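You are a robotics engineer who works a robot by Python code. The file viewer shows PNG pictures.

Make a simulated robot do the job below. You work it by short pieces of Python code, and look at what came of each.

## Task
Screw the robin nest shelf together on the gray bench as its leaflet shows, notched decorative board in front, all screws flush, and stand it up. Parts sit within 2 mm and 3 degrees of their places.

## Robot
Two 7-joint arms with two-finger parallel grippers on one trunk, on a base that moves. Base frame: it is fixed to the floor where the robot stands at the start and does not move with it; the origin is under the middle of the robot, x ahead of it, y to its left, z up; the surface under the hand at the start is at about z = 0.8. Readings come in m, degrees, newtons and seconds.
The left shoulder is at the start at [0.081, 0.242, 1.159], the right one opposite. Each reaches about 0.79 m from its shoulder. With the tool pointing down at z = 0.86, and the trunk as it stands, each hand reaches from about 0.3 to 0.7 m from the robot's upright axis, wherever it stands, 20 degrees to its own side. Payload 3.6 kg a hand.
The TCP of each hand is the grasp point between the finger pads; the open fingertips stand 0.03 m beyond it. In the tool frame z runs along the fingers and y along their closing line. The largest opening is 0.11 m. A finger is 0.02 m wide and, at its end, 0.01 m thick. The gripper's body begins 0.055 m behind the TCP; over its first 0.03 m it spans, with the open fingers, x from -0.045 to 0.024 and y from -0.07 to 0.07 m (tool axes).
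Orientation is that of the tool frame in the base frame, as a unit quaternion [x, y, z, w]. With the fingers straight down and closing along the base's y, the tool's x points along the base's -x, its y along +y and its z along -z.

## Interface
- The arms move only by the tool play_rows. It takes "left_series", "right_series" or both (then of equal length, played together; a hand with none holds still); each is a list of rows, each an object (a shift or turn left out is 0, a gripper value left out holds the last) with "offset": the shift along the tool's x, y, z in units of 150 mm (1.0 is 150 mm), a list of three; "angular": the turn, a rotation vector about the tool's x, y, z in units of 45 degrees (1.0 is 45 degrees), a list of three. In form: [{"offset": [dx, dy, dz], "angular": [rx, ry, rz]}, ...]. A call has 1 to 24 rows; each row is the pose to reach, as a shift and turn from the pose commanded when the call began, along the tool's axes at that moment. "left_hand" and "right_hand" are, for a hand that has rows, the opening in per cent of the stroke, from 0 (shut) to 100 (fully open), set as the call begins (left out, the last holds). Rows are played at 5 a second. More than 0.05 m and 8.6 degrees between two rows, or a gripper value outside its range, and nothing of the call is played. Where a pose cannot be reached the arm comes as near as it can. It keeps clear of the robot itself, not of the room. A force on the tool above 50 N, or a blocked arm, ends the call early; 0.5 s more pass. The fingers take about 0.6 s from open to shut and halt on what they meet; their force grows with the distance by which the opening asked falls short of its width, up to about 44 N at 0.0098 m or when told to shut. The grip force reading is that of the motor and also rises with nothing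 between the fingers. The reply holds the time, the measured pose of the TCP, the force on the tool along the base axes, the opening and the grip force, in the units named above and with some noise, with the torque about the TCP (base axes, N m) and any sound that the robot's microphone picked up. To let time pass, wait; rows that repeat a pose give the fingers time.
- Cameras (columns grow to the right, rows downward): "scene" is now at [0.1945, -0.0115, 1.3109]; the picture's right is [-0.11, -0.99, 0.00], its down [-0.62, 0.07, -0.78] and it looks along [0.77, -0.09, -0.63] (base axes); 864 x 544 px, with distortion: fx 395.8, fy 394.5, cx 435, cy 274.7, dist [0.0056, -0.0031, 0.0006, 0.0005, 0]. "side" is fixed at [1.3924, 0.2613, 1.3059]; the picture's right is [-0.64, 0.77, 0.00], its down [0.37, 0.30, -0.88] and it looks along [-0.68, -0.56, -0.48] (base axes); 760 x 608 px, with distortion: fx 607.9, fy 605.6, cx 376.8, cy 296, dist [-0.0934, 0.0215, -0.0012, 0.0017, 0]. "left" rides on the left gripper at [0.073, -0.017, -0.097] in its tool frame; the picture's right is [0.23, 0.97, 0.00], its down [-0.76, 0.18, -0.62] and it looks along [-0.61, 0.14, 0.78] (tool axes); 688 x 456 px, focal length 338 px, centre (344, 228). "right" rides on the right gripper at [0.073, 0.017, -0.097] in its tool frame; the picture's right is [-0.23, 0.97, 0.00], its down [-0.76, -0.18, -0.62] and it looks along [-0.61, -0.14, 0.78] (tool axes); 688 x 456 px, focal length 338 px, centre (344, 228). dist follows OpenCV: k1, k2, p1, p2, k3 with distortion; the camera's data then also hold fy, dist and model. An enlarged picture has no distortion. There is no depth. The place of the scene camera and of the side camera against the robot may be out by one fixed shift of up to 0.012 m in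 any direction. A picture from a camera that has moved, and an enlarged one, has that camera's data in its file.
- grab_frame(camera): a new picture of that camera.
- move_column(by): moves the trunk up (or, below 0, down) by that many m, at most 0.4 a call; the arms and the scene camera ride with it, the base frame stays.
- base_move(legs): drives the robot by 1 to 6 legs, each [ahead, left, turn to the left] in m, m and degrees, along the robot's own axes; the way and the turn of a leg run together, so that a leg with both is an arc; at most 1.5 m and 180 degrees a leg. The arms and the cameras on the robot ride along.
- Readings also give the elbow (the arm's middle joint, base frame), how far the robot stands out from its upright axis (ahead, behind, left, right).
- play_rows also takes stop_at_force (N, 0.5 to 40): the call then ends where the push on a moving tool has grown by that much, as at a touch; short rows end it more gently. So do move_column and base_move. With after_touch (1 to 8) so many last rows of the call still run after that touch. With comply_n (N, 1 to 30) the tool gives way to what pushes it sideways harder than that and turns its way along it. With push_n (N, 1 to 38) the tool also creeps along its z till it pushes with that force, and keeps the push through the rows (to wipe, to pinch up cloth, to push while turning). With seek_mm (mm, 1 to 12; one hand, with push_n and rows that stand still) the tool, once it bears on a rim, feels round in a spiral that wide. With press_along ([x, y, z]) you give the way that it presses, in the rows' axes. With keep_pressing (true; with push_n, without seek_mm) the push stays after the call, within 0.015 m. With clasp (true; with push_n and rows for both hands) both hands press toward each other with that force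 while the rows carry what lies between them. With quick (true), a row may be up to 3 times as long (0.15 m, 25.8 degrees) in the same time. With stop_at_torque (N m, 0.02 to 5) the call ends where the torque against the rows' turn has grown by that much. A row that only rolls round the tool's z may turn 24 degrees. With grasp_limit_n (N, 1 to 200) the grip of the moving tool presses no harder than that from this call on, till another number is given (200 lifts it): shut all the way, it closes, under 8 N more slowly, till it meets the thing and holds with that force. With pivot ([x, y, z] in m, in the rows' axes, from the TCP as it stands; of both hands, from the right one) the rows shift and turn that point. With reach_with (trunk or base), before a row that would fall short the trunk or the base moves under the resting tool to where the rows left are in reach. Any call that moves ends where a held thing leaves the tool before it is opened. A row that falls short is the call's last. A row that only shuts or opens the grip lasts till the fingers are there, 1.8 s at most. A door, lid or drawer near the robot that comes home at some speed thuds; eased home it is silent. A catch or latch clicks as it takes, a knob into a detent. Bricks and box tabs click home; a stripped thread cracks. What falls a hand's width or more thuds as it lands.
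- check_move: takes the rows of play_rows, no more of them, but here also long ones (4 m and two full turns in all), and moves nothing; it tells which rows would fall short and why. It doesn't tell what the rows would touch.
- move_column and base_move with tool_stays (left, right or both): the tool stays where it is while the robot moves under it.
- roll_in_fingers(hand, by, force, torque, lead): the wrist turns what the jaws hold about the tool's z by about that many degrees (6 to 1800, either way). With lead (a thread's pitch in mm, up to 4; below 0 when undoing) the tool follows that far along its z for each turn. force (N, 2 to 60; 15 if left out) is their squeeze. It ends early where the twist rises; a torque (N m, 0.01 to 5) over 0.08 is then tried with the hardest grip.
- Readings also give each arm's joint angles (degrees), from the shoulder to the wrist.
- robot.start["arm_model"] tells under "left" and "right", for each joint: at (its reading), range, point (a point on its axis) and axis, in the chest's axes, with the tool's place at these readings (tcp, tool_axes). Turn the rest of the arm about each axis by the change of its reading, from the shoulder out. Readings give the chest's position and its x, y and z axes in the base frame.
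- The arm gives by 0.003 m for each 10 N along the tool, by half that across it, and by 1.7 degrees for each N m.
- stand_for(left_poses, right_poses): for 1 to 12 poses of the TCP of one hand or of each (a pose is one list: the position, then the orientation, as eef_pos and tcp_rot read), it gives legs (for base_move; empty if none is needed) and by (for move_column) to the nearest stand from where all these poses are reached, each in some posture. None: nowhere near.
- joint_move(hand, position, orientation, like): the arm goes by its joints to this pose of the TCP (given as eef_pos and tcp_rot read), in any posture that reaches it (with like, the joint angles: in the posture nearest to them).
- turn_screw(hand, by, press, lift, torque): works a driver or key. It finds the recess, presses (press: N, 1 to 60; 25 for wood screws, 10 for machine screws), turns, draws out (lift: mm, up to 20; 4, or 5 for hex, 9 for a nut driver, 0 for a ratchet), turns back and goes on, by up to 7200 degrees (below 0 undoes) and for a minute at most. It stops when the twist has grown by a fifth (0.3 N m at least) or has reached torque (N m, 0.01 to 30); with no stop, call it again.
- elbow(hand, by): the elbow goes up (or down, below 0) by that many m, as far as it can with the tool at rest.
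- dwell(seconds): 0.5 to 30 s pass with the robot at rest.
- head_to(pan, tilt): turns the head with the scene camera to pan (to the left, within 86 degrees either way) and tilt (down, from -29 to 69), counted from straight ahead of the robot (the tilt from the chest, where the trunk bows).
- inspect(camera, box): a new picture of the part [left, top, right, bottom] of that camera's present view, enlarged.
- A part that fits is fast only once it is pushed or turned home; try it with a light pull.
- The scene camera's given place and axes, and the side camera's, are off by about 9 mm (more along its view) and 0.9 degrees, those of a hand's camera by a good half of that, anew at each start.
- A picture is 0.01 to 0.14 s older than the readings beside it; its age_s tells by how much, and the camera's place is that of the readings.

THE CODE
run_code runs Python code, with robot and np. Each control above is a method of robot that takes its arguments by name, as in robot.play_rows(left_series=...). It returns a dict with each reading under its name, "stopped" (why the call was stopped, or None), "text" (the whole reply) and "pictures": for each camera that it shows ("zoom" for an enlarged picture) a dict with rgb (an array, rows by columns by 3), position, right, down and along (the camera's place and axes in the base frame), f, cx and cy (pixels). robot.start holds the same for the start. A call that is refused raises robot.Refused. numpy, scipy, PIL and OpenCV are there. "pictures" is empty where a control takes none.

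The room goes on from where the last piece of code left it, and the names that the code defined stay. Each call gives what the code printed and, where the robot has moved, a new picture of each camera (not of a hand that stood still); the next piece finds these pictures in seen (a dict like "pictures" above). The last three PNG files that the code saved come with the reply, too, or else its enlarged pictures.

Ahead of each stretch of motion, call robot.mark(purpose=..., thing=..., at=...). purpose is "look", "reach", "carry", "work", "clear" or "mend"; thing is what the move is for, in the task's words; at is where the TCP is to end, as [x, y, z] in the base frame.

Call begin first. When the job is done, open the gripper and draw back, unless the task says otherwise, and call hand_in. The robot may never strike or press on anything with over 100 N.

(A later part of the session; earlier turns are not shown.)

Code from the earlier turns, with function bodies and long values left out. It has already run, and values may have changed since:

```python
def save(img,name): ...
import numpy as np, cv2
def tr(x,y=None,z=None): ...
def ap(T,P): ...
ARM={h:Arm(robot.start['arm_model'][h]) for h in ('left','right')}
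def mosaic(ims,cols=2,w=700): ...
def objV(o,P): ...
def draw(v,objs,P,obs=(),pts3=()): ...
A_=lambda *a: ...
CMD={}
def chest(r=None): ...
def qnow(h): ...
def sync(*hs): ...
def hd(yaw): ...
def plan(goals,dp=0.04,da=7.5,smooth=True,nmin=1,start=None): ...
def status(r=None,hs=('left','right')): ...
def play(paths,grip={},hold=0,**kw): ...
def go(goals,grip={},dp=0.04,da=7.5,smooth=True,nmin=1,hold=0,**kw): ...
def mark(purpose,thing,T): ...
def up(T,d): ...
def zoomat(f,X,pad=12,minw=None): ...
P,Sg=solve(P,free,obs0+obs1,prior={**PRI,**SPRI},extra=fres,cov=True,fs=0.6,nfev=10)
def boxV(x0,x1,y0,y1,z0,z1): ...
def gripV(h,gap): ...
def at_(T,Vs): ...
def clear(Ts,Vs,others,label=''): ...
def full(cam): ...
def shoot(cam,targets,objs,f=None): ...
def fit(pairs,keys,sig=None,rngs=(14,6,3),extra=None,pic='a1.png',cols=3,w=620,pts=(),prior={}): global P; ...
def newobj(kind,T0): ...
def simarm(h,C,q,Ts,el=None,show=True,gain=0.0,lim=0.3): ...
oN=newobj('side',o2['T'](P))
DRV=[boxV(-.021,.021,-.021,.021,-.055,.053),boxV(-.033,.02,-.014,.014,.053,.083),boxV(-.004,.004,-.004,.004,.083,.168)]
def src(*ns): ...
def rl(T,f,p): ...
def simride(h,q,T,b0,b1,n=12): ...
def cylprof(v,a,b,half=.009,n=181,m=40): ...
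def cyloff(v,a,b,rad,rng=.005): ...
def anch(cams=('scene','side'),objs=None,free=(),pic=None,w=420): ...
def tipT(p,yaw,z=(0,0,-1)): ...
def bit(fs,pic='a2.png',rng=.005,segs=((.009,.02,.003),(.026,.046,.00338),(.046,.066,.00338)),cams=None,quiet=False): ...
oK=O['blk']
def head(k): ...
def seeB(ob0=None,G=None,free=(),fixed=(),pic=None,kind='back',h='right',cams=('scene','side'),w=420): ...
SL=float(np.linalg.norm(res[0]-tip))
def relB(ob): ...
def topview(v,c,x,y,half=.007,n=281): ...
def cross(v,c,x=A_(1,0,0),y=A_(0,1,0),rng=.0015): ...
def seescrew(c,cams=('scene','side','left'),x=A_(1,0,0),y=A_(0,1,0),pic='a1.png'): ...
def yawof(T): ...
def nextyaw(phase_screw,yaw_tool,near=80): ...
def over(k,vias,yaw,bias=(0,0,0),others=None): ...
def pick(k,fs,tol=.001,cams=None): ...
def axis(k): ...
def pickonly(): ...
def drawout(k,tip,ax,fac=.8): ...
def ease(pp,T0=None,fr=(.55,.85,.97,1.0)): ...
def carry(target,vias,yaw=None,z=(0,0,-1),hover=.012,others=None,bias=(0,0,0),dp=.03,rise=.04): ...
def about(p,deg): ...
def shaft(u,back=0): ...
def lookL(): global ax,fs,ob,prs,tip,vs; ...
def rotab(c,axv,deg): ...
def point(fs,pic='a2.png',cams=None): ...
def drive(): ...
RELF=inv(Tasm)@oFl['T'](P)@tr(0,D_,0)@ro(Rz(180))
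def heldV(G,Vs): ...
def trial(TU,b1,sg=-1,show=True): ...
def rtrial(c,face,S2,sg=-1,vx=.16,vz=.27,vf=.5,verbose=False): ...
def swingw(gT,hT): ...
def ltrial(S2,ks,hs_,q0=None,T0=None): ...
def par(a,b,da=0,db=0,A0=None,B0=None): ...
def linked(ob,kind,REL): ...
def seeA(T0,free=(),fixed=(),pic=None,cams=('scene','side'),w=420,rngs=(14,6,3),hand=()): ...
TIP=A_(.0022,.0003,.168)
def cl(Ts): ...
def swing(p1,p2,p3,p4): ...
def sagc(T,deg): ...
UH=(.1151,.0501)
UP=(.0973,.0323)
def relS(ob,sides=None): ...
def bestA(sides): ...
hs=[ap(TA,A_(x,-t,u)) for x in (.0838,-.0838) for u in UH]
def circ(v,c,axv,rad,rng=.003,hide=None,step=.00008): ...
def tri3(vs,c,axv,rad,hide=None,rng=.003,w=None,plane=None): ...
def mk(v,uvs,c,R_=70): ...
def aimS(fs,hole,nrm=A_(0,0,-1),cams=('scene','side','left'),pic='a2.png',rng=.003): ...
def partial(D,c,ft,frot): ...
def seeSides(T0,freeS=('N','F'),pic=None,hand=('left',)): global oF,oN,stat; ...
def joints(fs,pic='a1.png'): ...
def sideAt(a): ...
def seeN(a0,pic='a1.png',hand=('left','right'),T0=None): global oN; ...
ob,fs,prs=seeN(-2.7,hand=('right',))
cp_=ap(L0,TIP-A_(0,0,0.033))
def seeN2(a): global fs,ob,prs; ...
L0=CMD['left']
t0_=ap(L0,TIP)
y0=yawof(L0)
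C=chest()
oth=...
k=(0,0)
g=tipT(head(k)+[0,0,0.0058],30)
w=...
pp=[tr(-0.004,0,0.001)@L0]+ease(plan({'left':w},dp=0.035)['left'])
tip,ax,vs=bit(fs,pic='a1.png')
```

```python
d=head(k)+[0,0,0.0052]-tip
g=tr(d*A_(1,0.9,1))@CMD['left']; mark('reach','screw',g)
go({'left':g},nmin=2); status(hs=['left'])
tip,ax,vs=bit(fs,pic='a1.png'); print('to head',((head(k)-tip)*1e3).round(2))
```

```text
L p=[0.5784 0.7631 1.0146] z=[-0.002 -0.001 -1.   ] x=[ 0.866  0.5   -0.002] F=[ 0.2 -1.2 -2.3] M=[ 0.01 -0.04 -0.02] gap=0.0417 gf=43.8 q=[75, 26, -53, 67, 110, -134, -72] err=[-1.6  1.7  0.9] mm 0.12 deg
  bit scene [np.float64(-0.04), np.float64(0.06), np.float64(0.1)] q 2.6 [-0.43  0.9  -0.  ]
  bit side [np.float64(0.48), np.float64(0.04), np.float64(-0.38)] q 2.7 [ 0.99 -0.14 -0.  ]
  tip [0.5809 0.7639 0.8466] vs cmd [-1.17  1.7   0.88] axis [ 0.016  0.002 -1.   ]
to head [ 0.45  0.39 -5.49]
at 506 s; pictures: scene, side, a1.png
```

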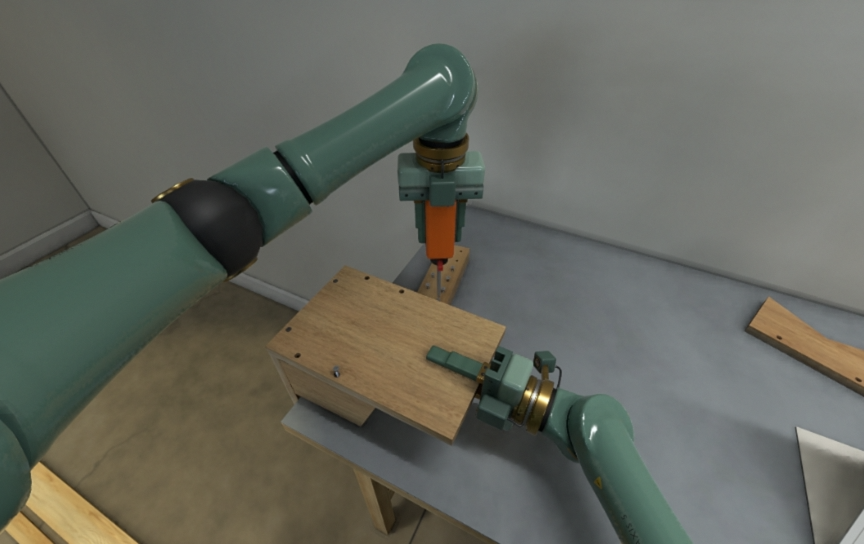

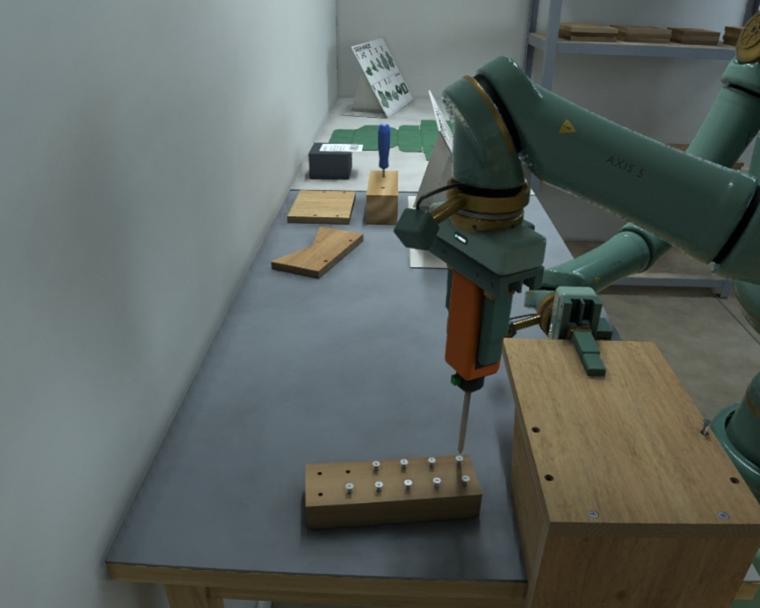

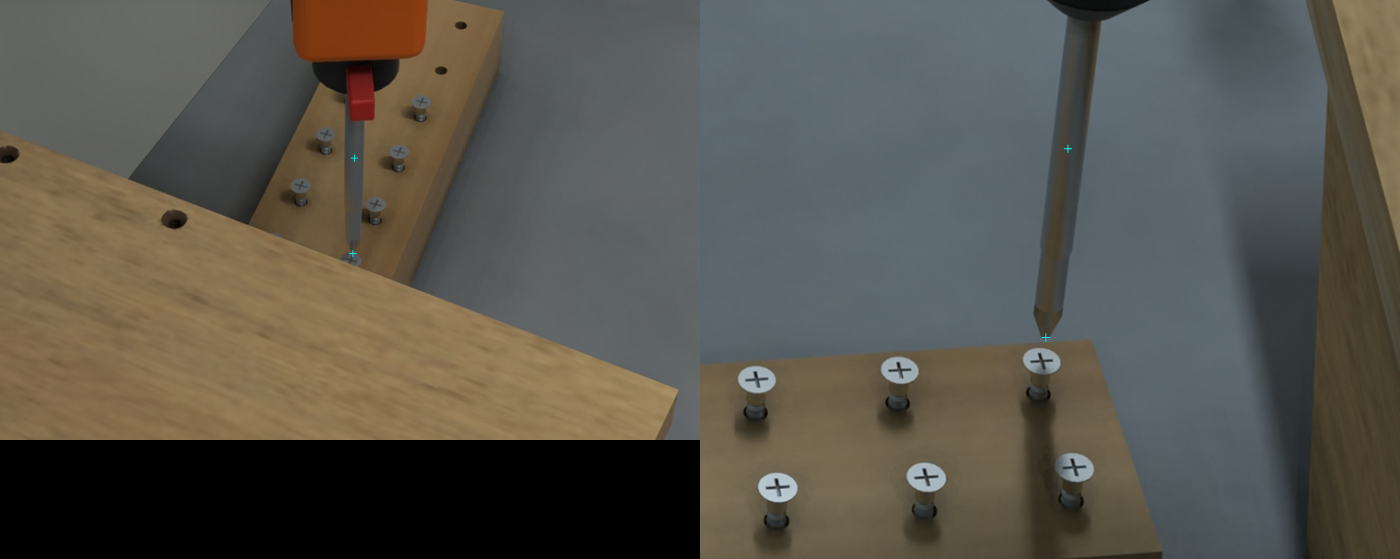

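```python
pickonly()
fs,prs=anch(objs=[oK,ob],free=[oK])
pt,tip,ax,vs=point(fs,pic='a1.png'); print('axis err',((axis(k)-(tip+0.028*ax))*1e3).round(2))
```

```text
> left_mean force: [0.14, 0.14, -3.28]
  > right_mean force: [-0.61, -0.25, -2.21]
  > turned: 0.0
took 37.3 s, turned -66.0
 L p=[0.5802 0.7618 1.027 ] z=[-0.011  0.006 -1.   ] x=[ 0.809 -0.587 -0.013] F=[-0.4  0.  -2.4] M=[-0.03  0.02 -0.02] gap=0.0417 gf=44.1 q=[74, 23, -47, 66, 111, -142, -134] err=[0. 0. 0.] mm 0.00 deg
sc:197/0.14 sc:358/0.19 si:234/0.12 si:332/0.98
  shot117_scene [-2.3 -1.9 -0.3 -2.7  2.9 -2.7] +- [0.2 0.3 0.2 0.4 0.3 0.4]
  blk0 [653.2  790.1  148.12] +- [0.02 0.04 0.51]
  tip [0.5806 0.7627 0.859 ] vs cmd [0.61 1.3  0.  ] axis [ 0.007 -0.013 -1.   ]
  screw ['scene -0.30 q1.1', 'side 0.20 q1.8']
axis err [ 0.56  0.82 10.12]
at 543 s; pictures: scene, left, side, a1.png
```

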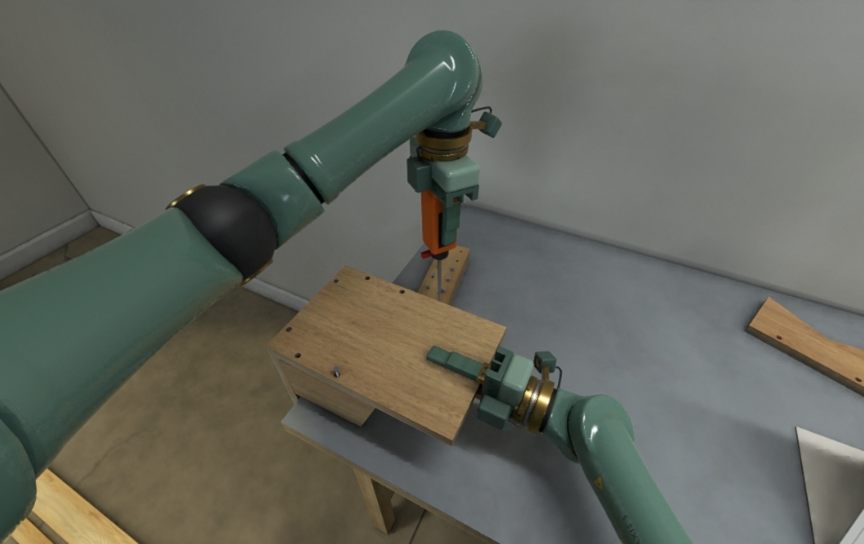

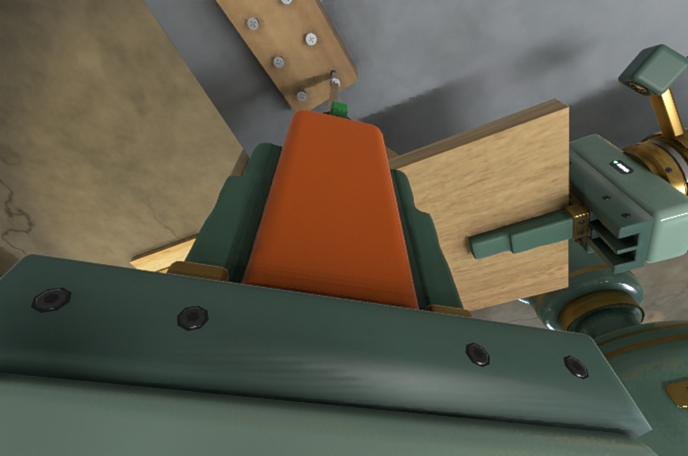

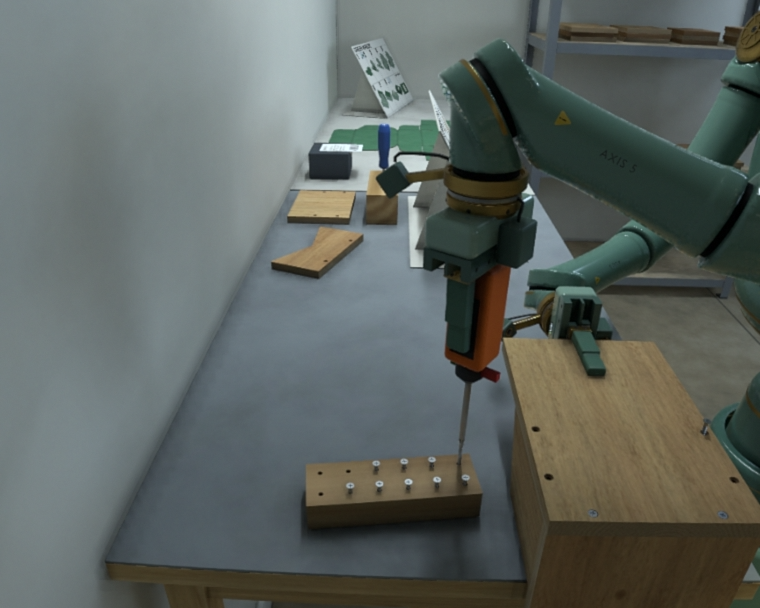

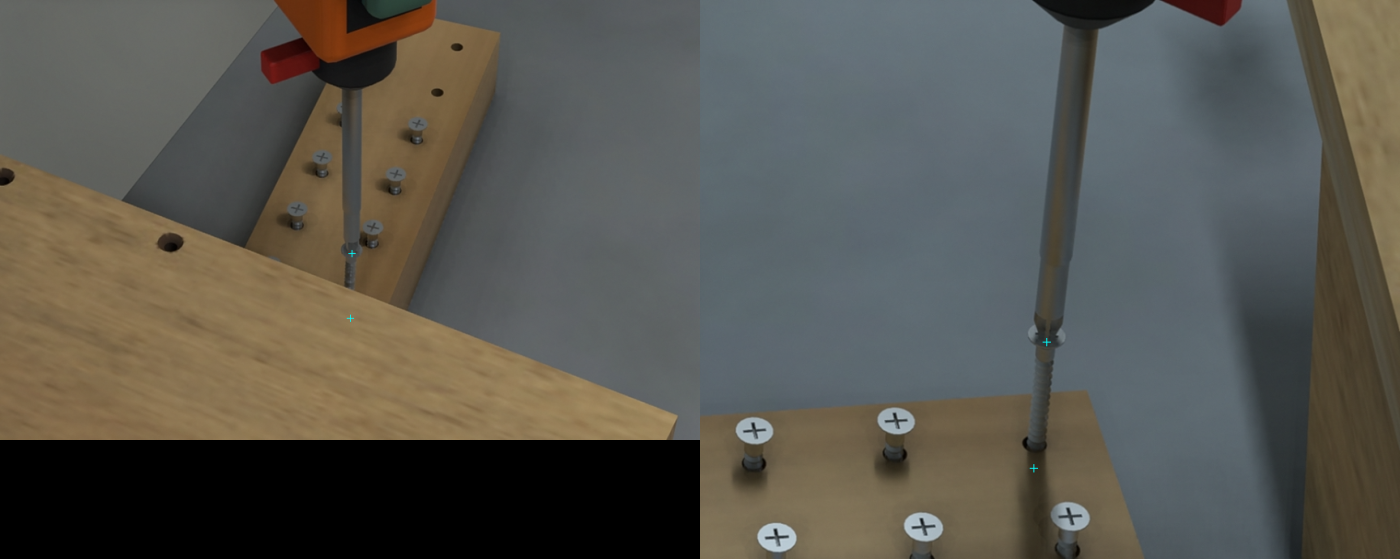

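```python
drawout(k,tip,ax); status()
seeN2(0)
pt,tip,ax,vs=point(fs,pic='a1.png')
```

```text
centre by [0.45 0.65 0.  ]
 L p=[0.5805 0.7635 1.0563] z=[-0.011  0.006 -1.   ] x=[ 0.809 -0.587 -0.013] F=[-0.3 -0.  -2.4] M=[ 0.01  0.01 -0.02] gap=0.0417 gf=44.0 q=[79, 24, -52, 66, 118, -144, -131] err=[-0.2  1.  -0.7] mm 0.00 deg
 R p=[0.4303 0.6743 0.9033] z=[0.001 1.    0.007] x=[ 1.    -0.001 -0.002] F=[-0.2 -0.6 -1.3] M=[-0.58 -0.12 -0.05] gap=0.0174 gf=44.6 q=[28, -3, -39, 67, 121, -59, -170] err=[0.  1.  0.3] mm 0.78 deg
sc:343/0.29 sc:208/0.08 sc:475/0.12 sc:387/0.17 si:356/0.19 si:233/0.09 si:391/0.14 si:345/0.22 ri:206/0.54 ri:120/0.34 ri:111/0.72
  shot118_scene [-0.4  0.6 -0.3  0.4  0.6 -0.2] +- [0.2 0.3 0.1 0.4 0.3 0.3]
  shot119_right [ 0.7  2.6  1.5 13.9  1.4 -0.7] +- [0.2 0.4 0.3 1.4 0.6 0.8]
  back_83 [-0.27 -0.61  0.02  0.18  0.63 -3.8 ] +- [0.03 0.05 0.05 0.25 0.24 0.19]
  side_82 [-0.15 -0.18  0.03  0.54  1.89 -2.34] +- [0.07 0.09 0.13 0.95 0.95 0.76]
  blk0 [653.2  790.01 148.25] +- [0.02 0.04 0.49]
near pilot-hole (x,y,u) upper [ 0.07 -0.09  0.97] lower [0.33 0.12 0.97] rot [ 0.18 -0.24  0.17]
far pilot-hole (x,y,u) upper [ 0.69  0.58 -2.76] lower [ 1.2   0.93 -2.76] rot [ 0.3  -0.44  0.08]
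  tip [0.5804 0.7629 0.8883] vs cmd [-0.02  0.84 -0.7 ] axis [ 0.008 -0.007 -1.   ]
  screw ['scene 0.40 q1.8', 'side -0.10 q2.7']
at 545 s; pictures: scene, left, side, a2.png, a1.png
```

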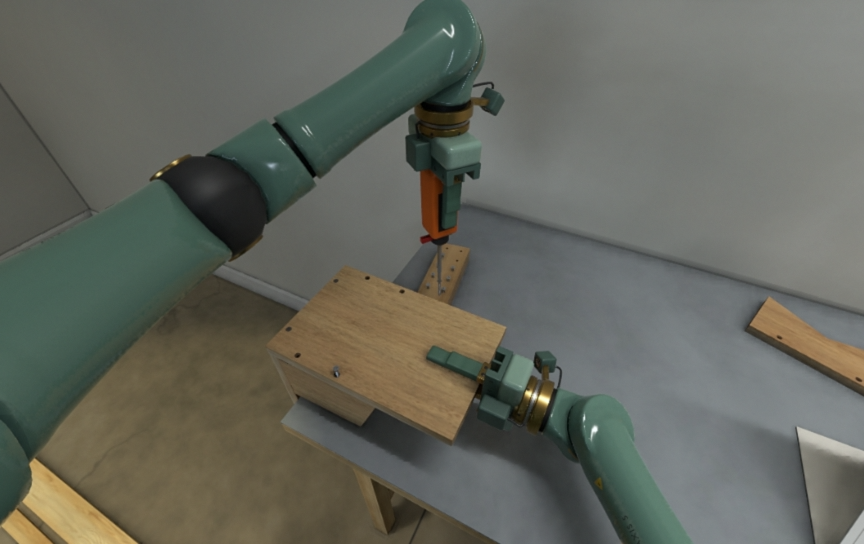

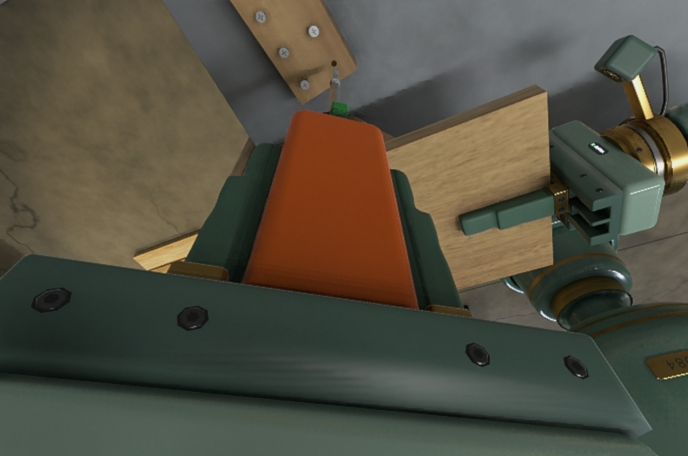

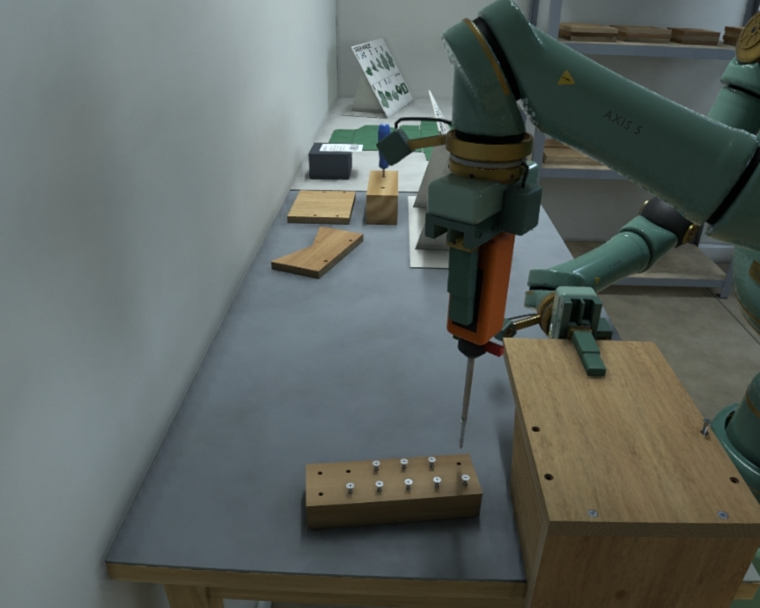

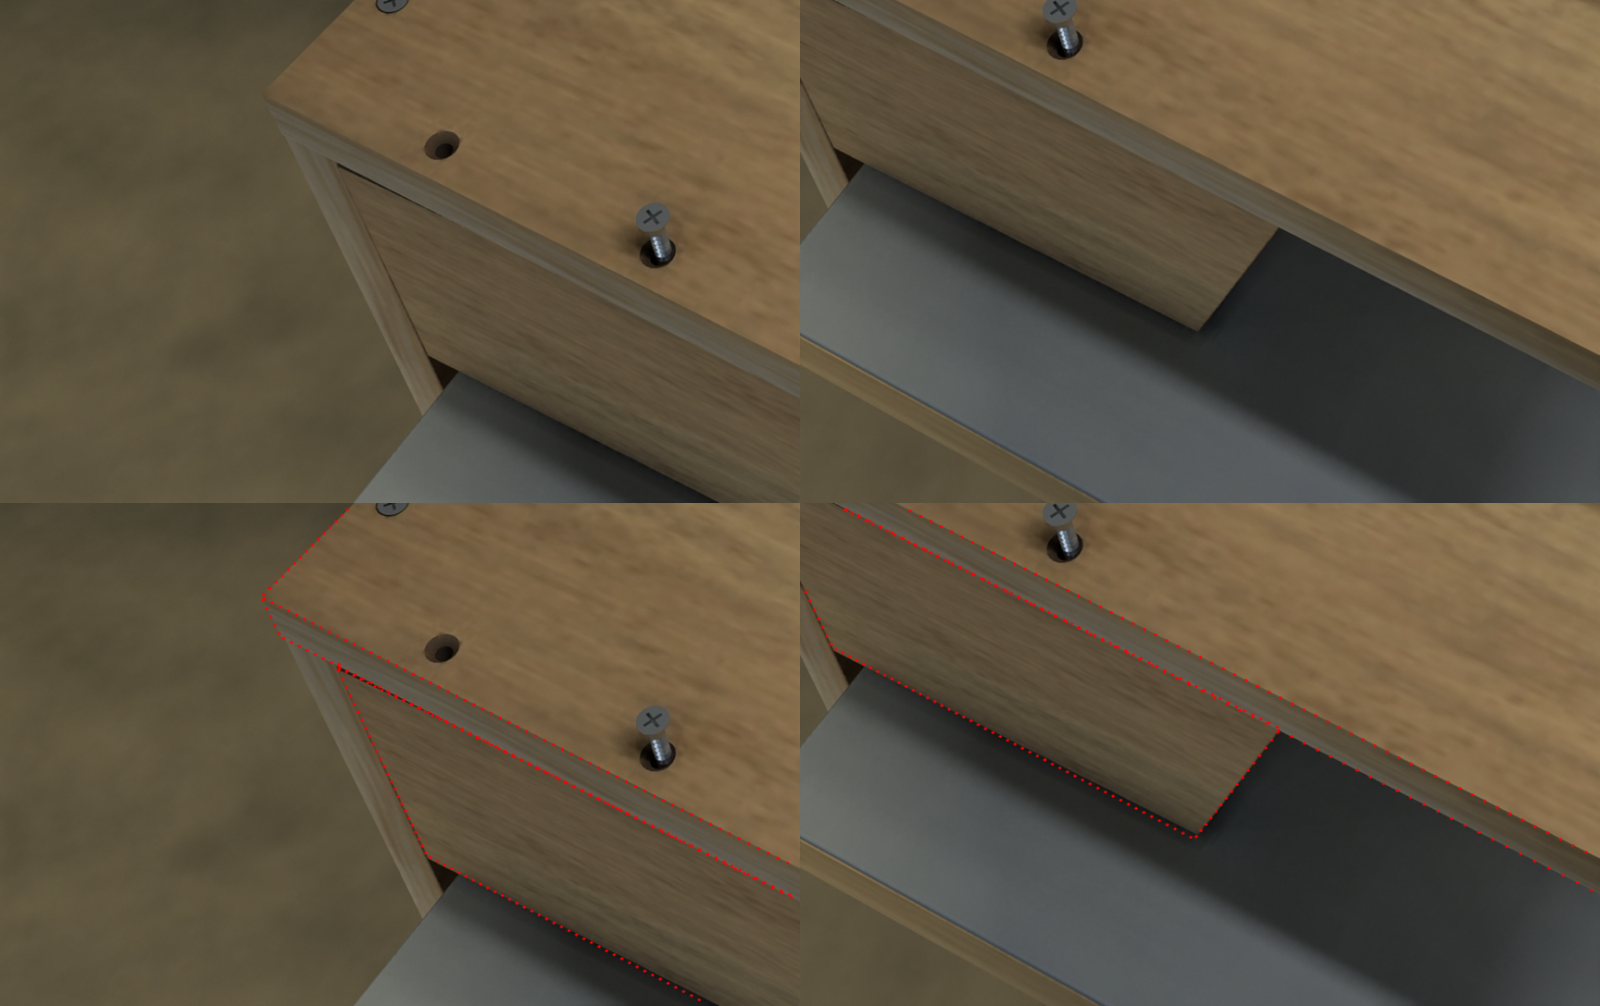

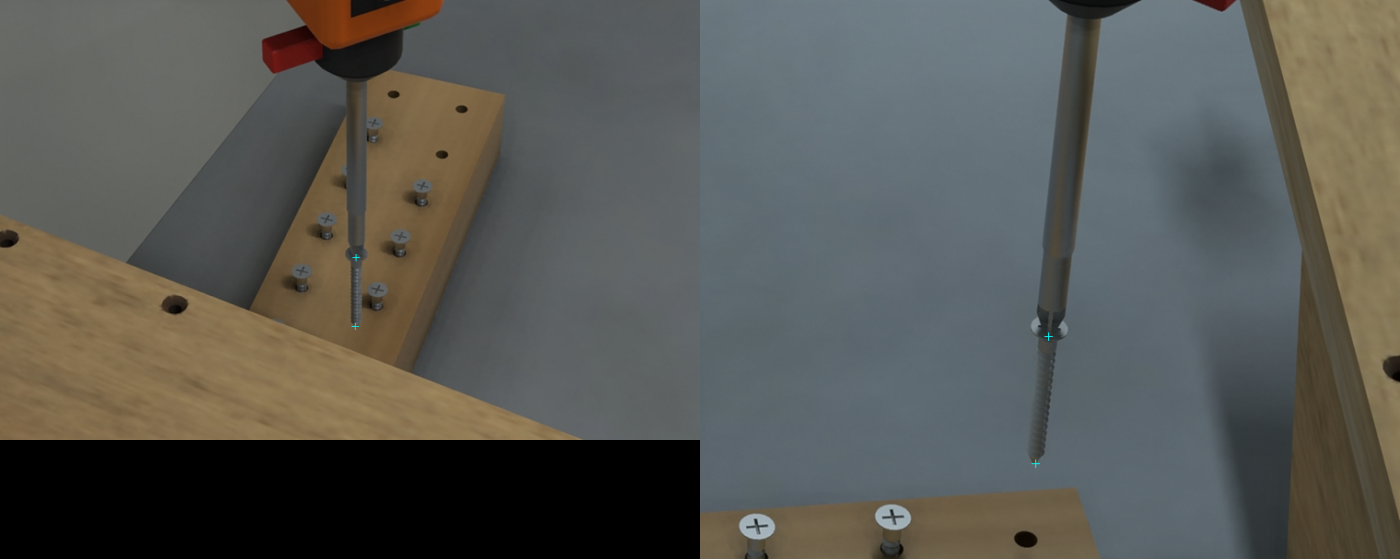

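```python
Tb=ob['T'](P)
def holeP(sx,u): return ap(ob['T'](P),A_(sx*0.0838,-0.0172,u))
hole=holeP(1,UH[1]); print(hole)
def zlean(yaw): # tool z that makes the driver upright
    z=A_(0,0,-1)-0.014*hd(yaw); return z/np.linalg.norm(z)
YW=45
oth={'back':[objV(ob,P)],'R':at_(CMD['right'],gripV('right',0.017)),'blk':[objV(oK,P)],'scrA':[boxV(0.342,0.352,0.792,0.802,0.91,0.926)]}
pp=carry(hole,[A_(0.56,0.775,0.972),A_(0.46,0.825,0.975),A_(0.365,0.858,0.968)],yaw=YW,z=zlean(YW),hover=0.0065,others=oth,rise=0.05)
simarm('left',chest(),qnow('left'),pp)
mark('carry','screw',pp[-1]); play({'left':pp}); status()
ob,fs,prs=seeA(ob['T'](P),free=[oK],hand=['left'])
hole=holeP(1,UH[1])
pt,O_,H,ax=aimS(fs,hole); print('point-hole',((pt-O_)*1e3).round(2),'head-hole',((H-O_)*1e3).round(2),ax)
```

```text
[0.3473 0.8613 0.9113]
clear screw 18 {'back': '0@17', 'R': '112@8', 'blk': '27@0', 'scrA': '49@13'}
clear  18 {'back': '42@17', 'R': '124@8', 'blk': '69@0', 'scrA': '59@17'}
L err 0.000 end [118, 76, -98, 124, 144, -121, -48] min [82, 25, -98, 63, 121, -142, -131] max [118, 76, -55, 124, 147, -121, -48] elbow [0.13 1.05 1.27] wrist [0.35 0.86 1.31]
 L p=[0.3477 0.8621 1.12  ] z=[-0.009 -0.011 -1.   ] x=[ 0.709  0.705 -0.014] F=[ 0.1 -0.1 -3.6] M=[ 0.   -0.01 -0.03] gap=0.0417 gf=43.6 q=[104, 76, -82, 124, 145, -126, -44] err=[ 0.1  0.1 -1.1] mm 0.18 deg
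 R p=[0.4302 0.6745 0.9033] z=[0.001 1.    0.007] x=[ 1.    -0.001 -0.002] F=[-0.6 -0.2 -2.8] M=[-0.62 -0.14 -0.06] gap=0.0174 gf=43.5 q=[28, -3, -39, 66, 121, -59, -170] err=[-0.1  1.2  0.3] mm 0.78 deg
sc:219/0.09 sc:388/0.09 sc:276/0.11 si:238/0.11 si:388/0.12 si:347/0.21 le:129/0.13 le:125/0.13 le:97/0.06
  shot120_scene [-0.3  0.4 -0.4  0.3  0.5 -0.3] +- [0.2 0.3 0.1 0.4 0.3 0.4]
  shot121_left [ 1.7  0.1 -0.6 -0.1  0.4 -0. ] +- [0.2 0.2 0.2 0.6 0.6 0.3]
  back_84 [-0.09  0.23  0.01 -0.8  -0.81 -0.51] +- [0.03 0.05 0.05 0.26 0.29 0.2 ]
  blk0 [653.2  790.01 148.15] +- [0.02 0.04 0.47]
  tip [0.3477 0.8619 0.952 ] vs cmd [-0.01  0.16 -1.13] axis [-0.005 -0.012 -1.   ]
  head ['sc 2.6', 'si 2.3', 'le 3.9'] [-0.06 -0.02 -0.05  0.02 -0.02 -0.06] vs shaft [-0.19 -0.21 -0.08] 
  hole ['sc 2.6', 'si 3.2', 'le 2.6'] [-0.05 -0.   -0.04  0.02 -0.02 -0.02 -0.02] vs model [ 0.01 -0.01  0.04]
point-hole [ 0.18 -0.16  5.39] head-hole [ 0.26  0.12 43.34] [-0.0022 -0.0074 -1.    ]
at 549 s; pictures: scene, left, side, a2.png
```

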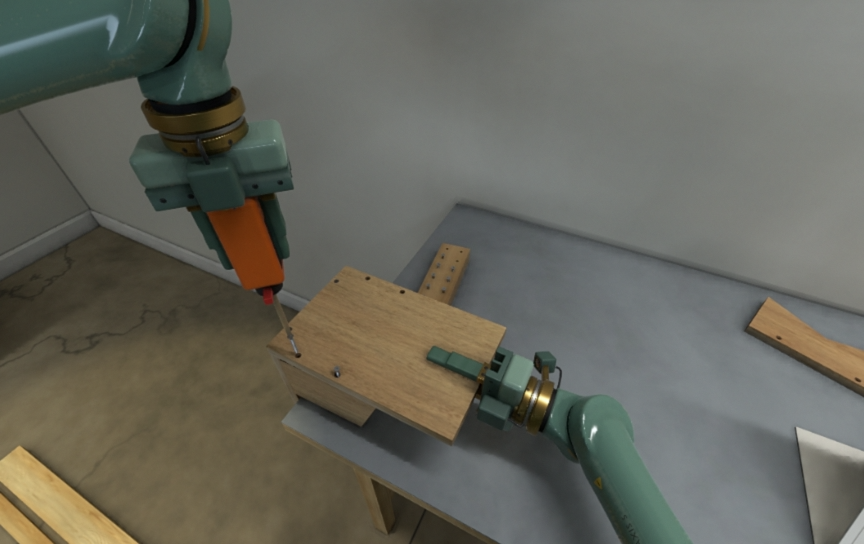

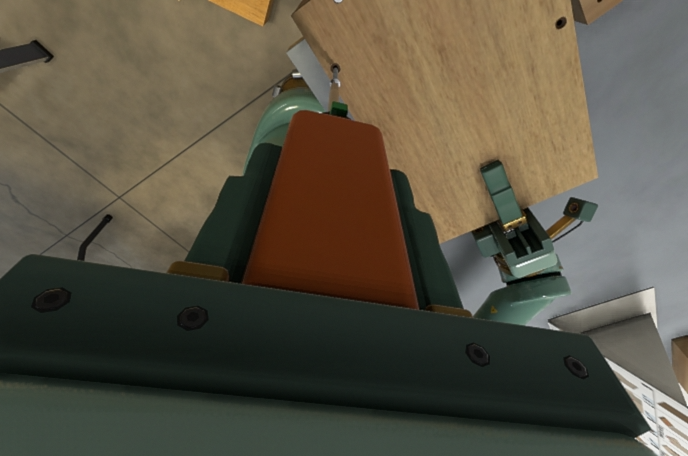

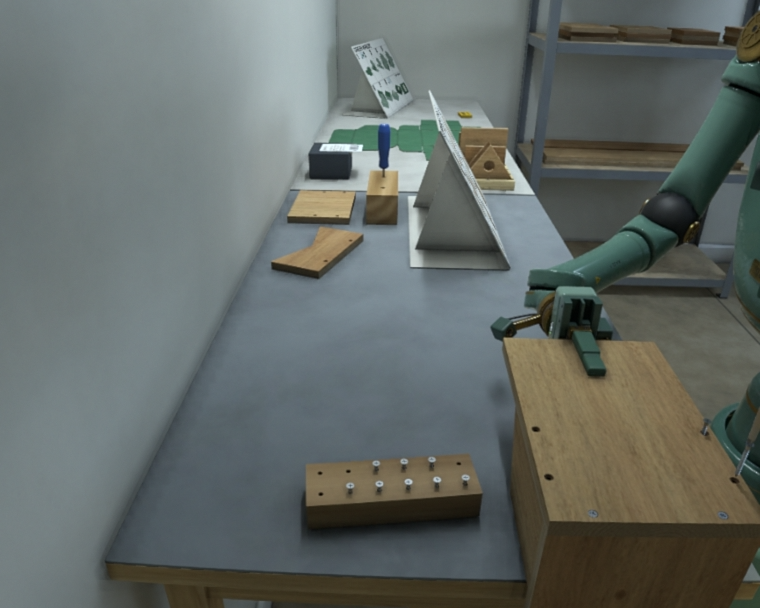

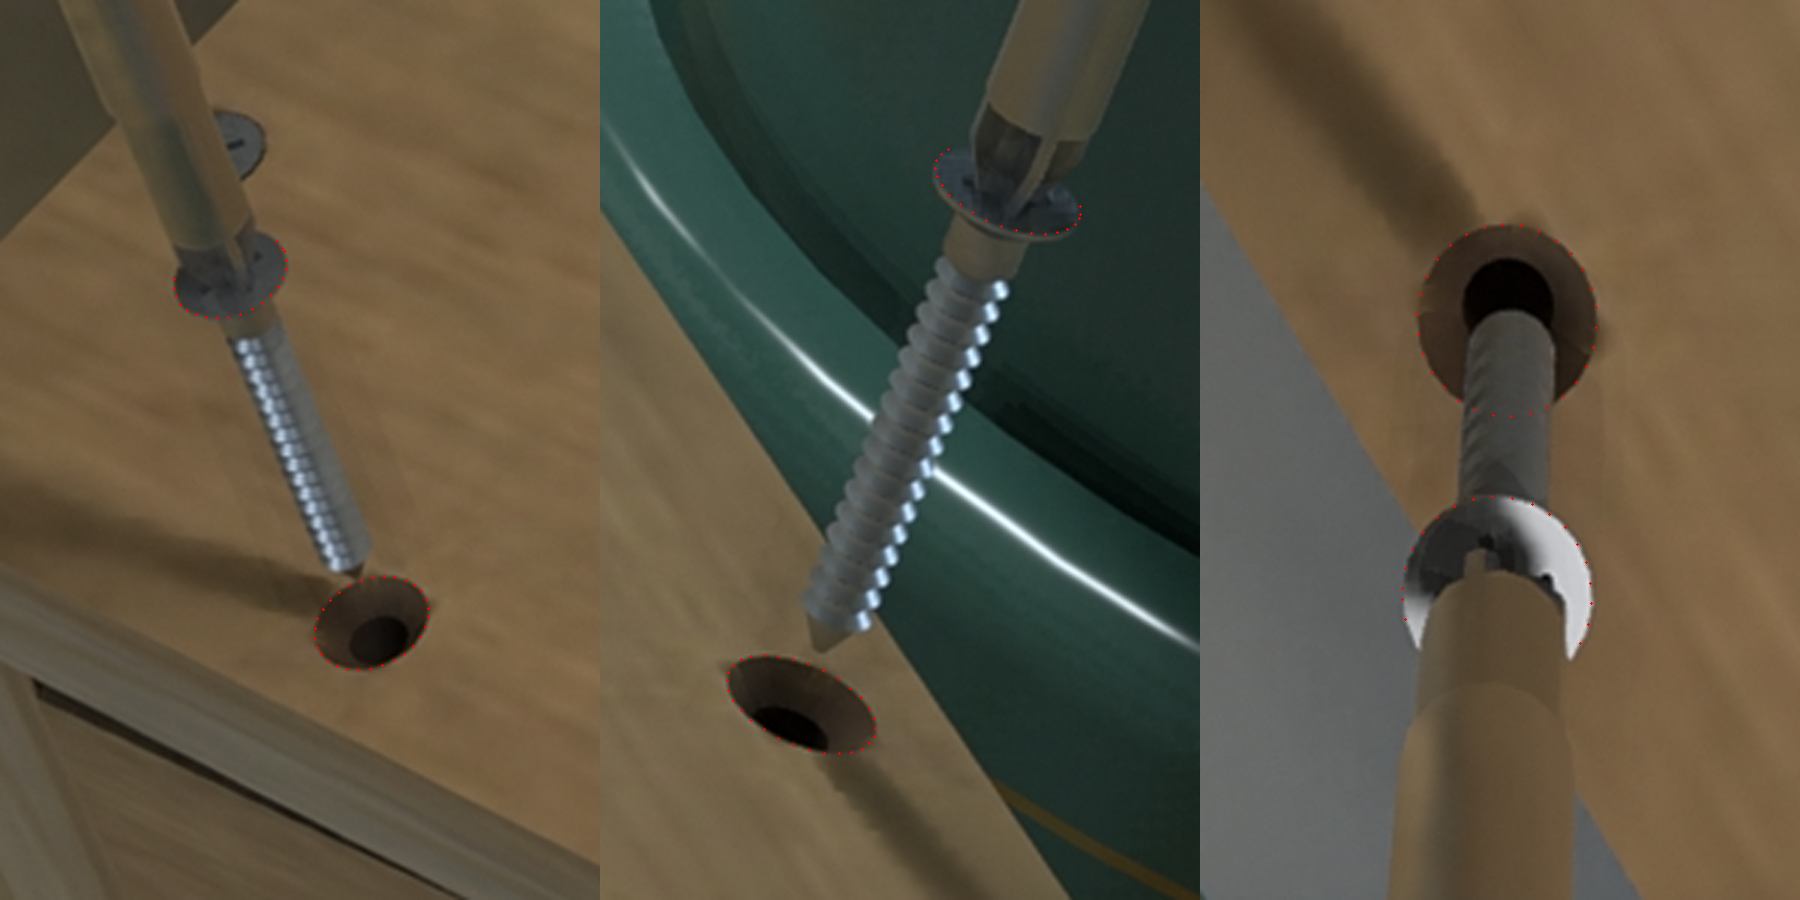

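```python
Tb=ob['T'](P)
Tn0=about(ap(Tb,A_(0.0838,0,UH[0])),0.9)@Tb@tr(0.0835,0.0005,0.0184)
fsx=fs
def fitN(T0,cams=('scene',),rngs=(4,3,2)):
    global oN
    oN=newobj('side',T0); parts=[linked(ob,'floor',RELF)]
    prs_=[]
    for c in cams:
        f=fs[c] if c in fs else full(c)
        prs_+=shoot(c,[oN,ob],[oN,ob]+parts,f)
    fit(prs_,[oN['key']],pic=None,rngs=rngs,prior={oN['key']:(np.zeros(6),A_(0.003,0.003,0.0005,0.003,0.02,0.05))})
    relS(ob)
fitN(Tn0)
f=fs['scene']
z1=zoomat(f,ap(Tb,np.array([A_(0.0925,-0.017,0),A_(0.0925,0.1,0.06)])),pad=3)
z2=zoomat(f,ap(Tb,np.array([A_(0.0925,-0.017,0.13),A_(0.0925,0.1,0.18)])),pad=3)
save(mosaic([z1['rgb'],z2['rgb']]+[draw(z,[oN,ob],P) for z in (z1,z2)],2,900),'a2.png')
```

```text
sc:289/0.20 sc:395/0.10
  shot120_scene [-0.6  1.  -0.4  1.3  0.9 -0.5] +- [0.4 0.4 0.2 0.7 0.6 0.4]
  side_85 [ -0.16  -0.84   0.39  -1.77   2.61 -16.07] +- [0.18 0.2  0.48 1.39 1.76 1.  ]
near pilot-hole (x,y,u) upper [0.16 0.06 1.35] lower [0.14 0.18 1.35] rot [ 0.1   0.02 -0.15]
far pilot-hole (x,y,u) upper [ 0.63  0.64 -2.58] lower [ 1.16  0.93 -2.58] rot [ 0.26 -0.47  0.03]
at 549 s; pictures: a2.png
```

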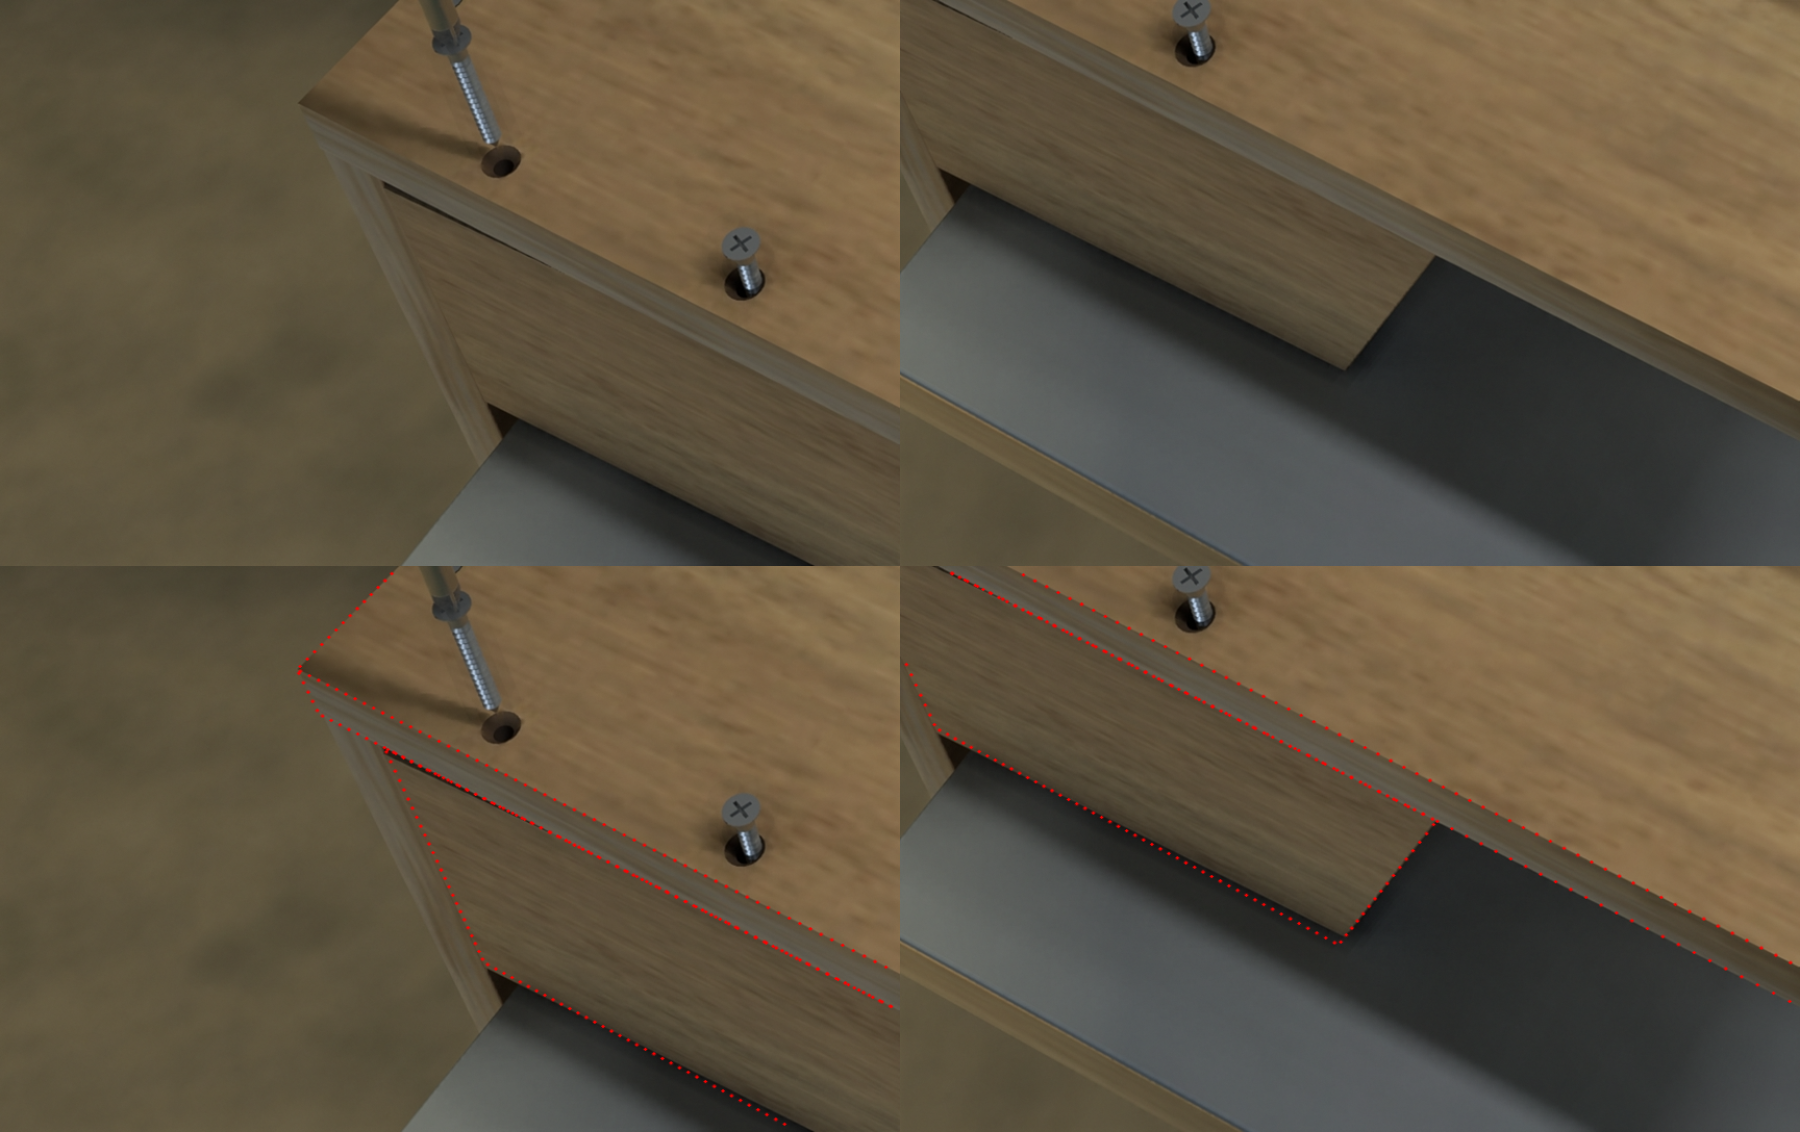

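```python
drive()
ob,fs,prs=seeA(ob['T'](P),free=[oK])
Tb=ob['T'](P); f=fs['scene']
z1=zoomat(f,ap(Tb,np.array([A_(0.0925,-0.017,0),A_(0.0925,0.1,0.06)])),pad=3)
z2=zoomat(f,ap(Tb,np.array([A_(0.0925,-0.017,0.13),A_(0.0925,0.1,0.18)])),pad=3)
z3=zoomat(fs['side'],np.array([holeP(1,UH[0]),holeP(1,UH[1])]),pad=10)
z4=zoomat(fs['side'],ap(Tb,np.array([A_(-0.0925,-0.017,0),A_(-0.0925,0.1,0.18)])),pad=3)
save(mosaic([z['rgb'] for z in (z1,z2,z3,z4)],2,850),'a2.png')
```

```text
STOPPED: the driver has come to a stand: the screw is home, or wants a harder push
  > turned: 0.0
took 32.200000000000045
 L p=[0.3489 0.8613 1.078 ] z=[-0.009 -0.013 -1.   ] x=[ 0.688  0.726 -0.016] F=[-0.3 -1.3 -3.5] M=[-0.06  0.13 -0.01] gap=0.0417 gf=43.4 q=[96, 77, -82, 126, 135, -118, -48] err=[  1.2  -0.7 -43.1] mm 1.57 deg
 R p=[0.4305 0.6743 0.9037] z=[0.005 1.    0.003] x=[ 1.    -0.005 -0.001] F=[ 0.7 -0.7 -2.4] M=[-0.74 -0.16 -0.12] gap=0.0174 gf=44.0 q=[28, -3, -39, 67, 120, -58, -170] err=[0.3 0.9 0.7] mm 0.73 deg
sc:219/0.07 sc:397/0.12 sc:290/0.17 si:241/0.10 si:389/0.13 si:350/0.23
  shot106_scene [-0.4  0.1 -0.5 -0.3  0.6 -0.4] +- [0.3 0.3 0.1 0.4 0.4 0.4]
  back_86 [ 0.99 -0.21 -0.04 -4.04 -1.11 -3.13] +- [0.04 0.06 0.06 0.28 0.3  0.21]
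  blk0 [653.2  790.01 148.19] +- [0.02 0.04 0.5 ]
at 581 s; pictures: scene, left, side, a2.png
```

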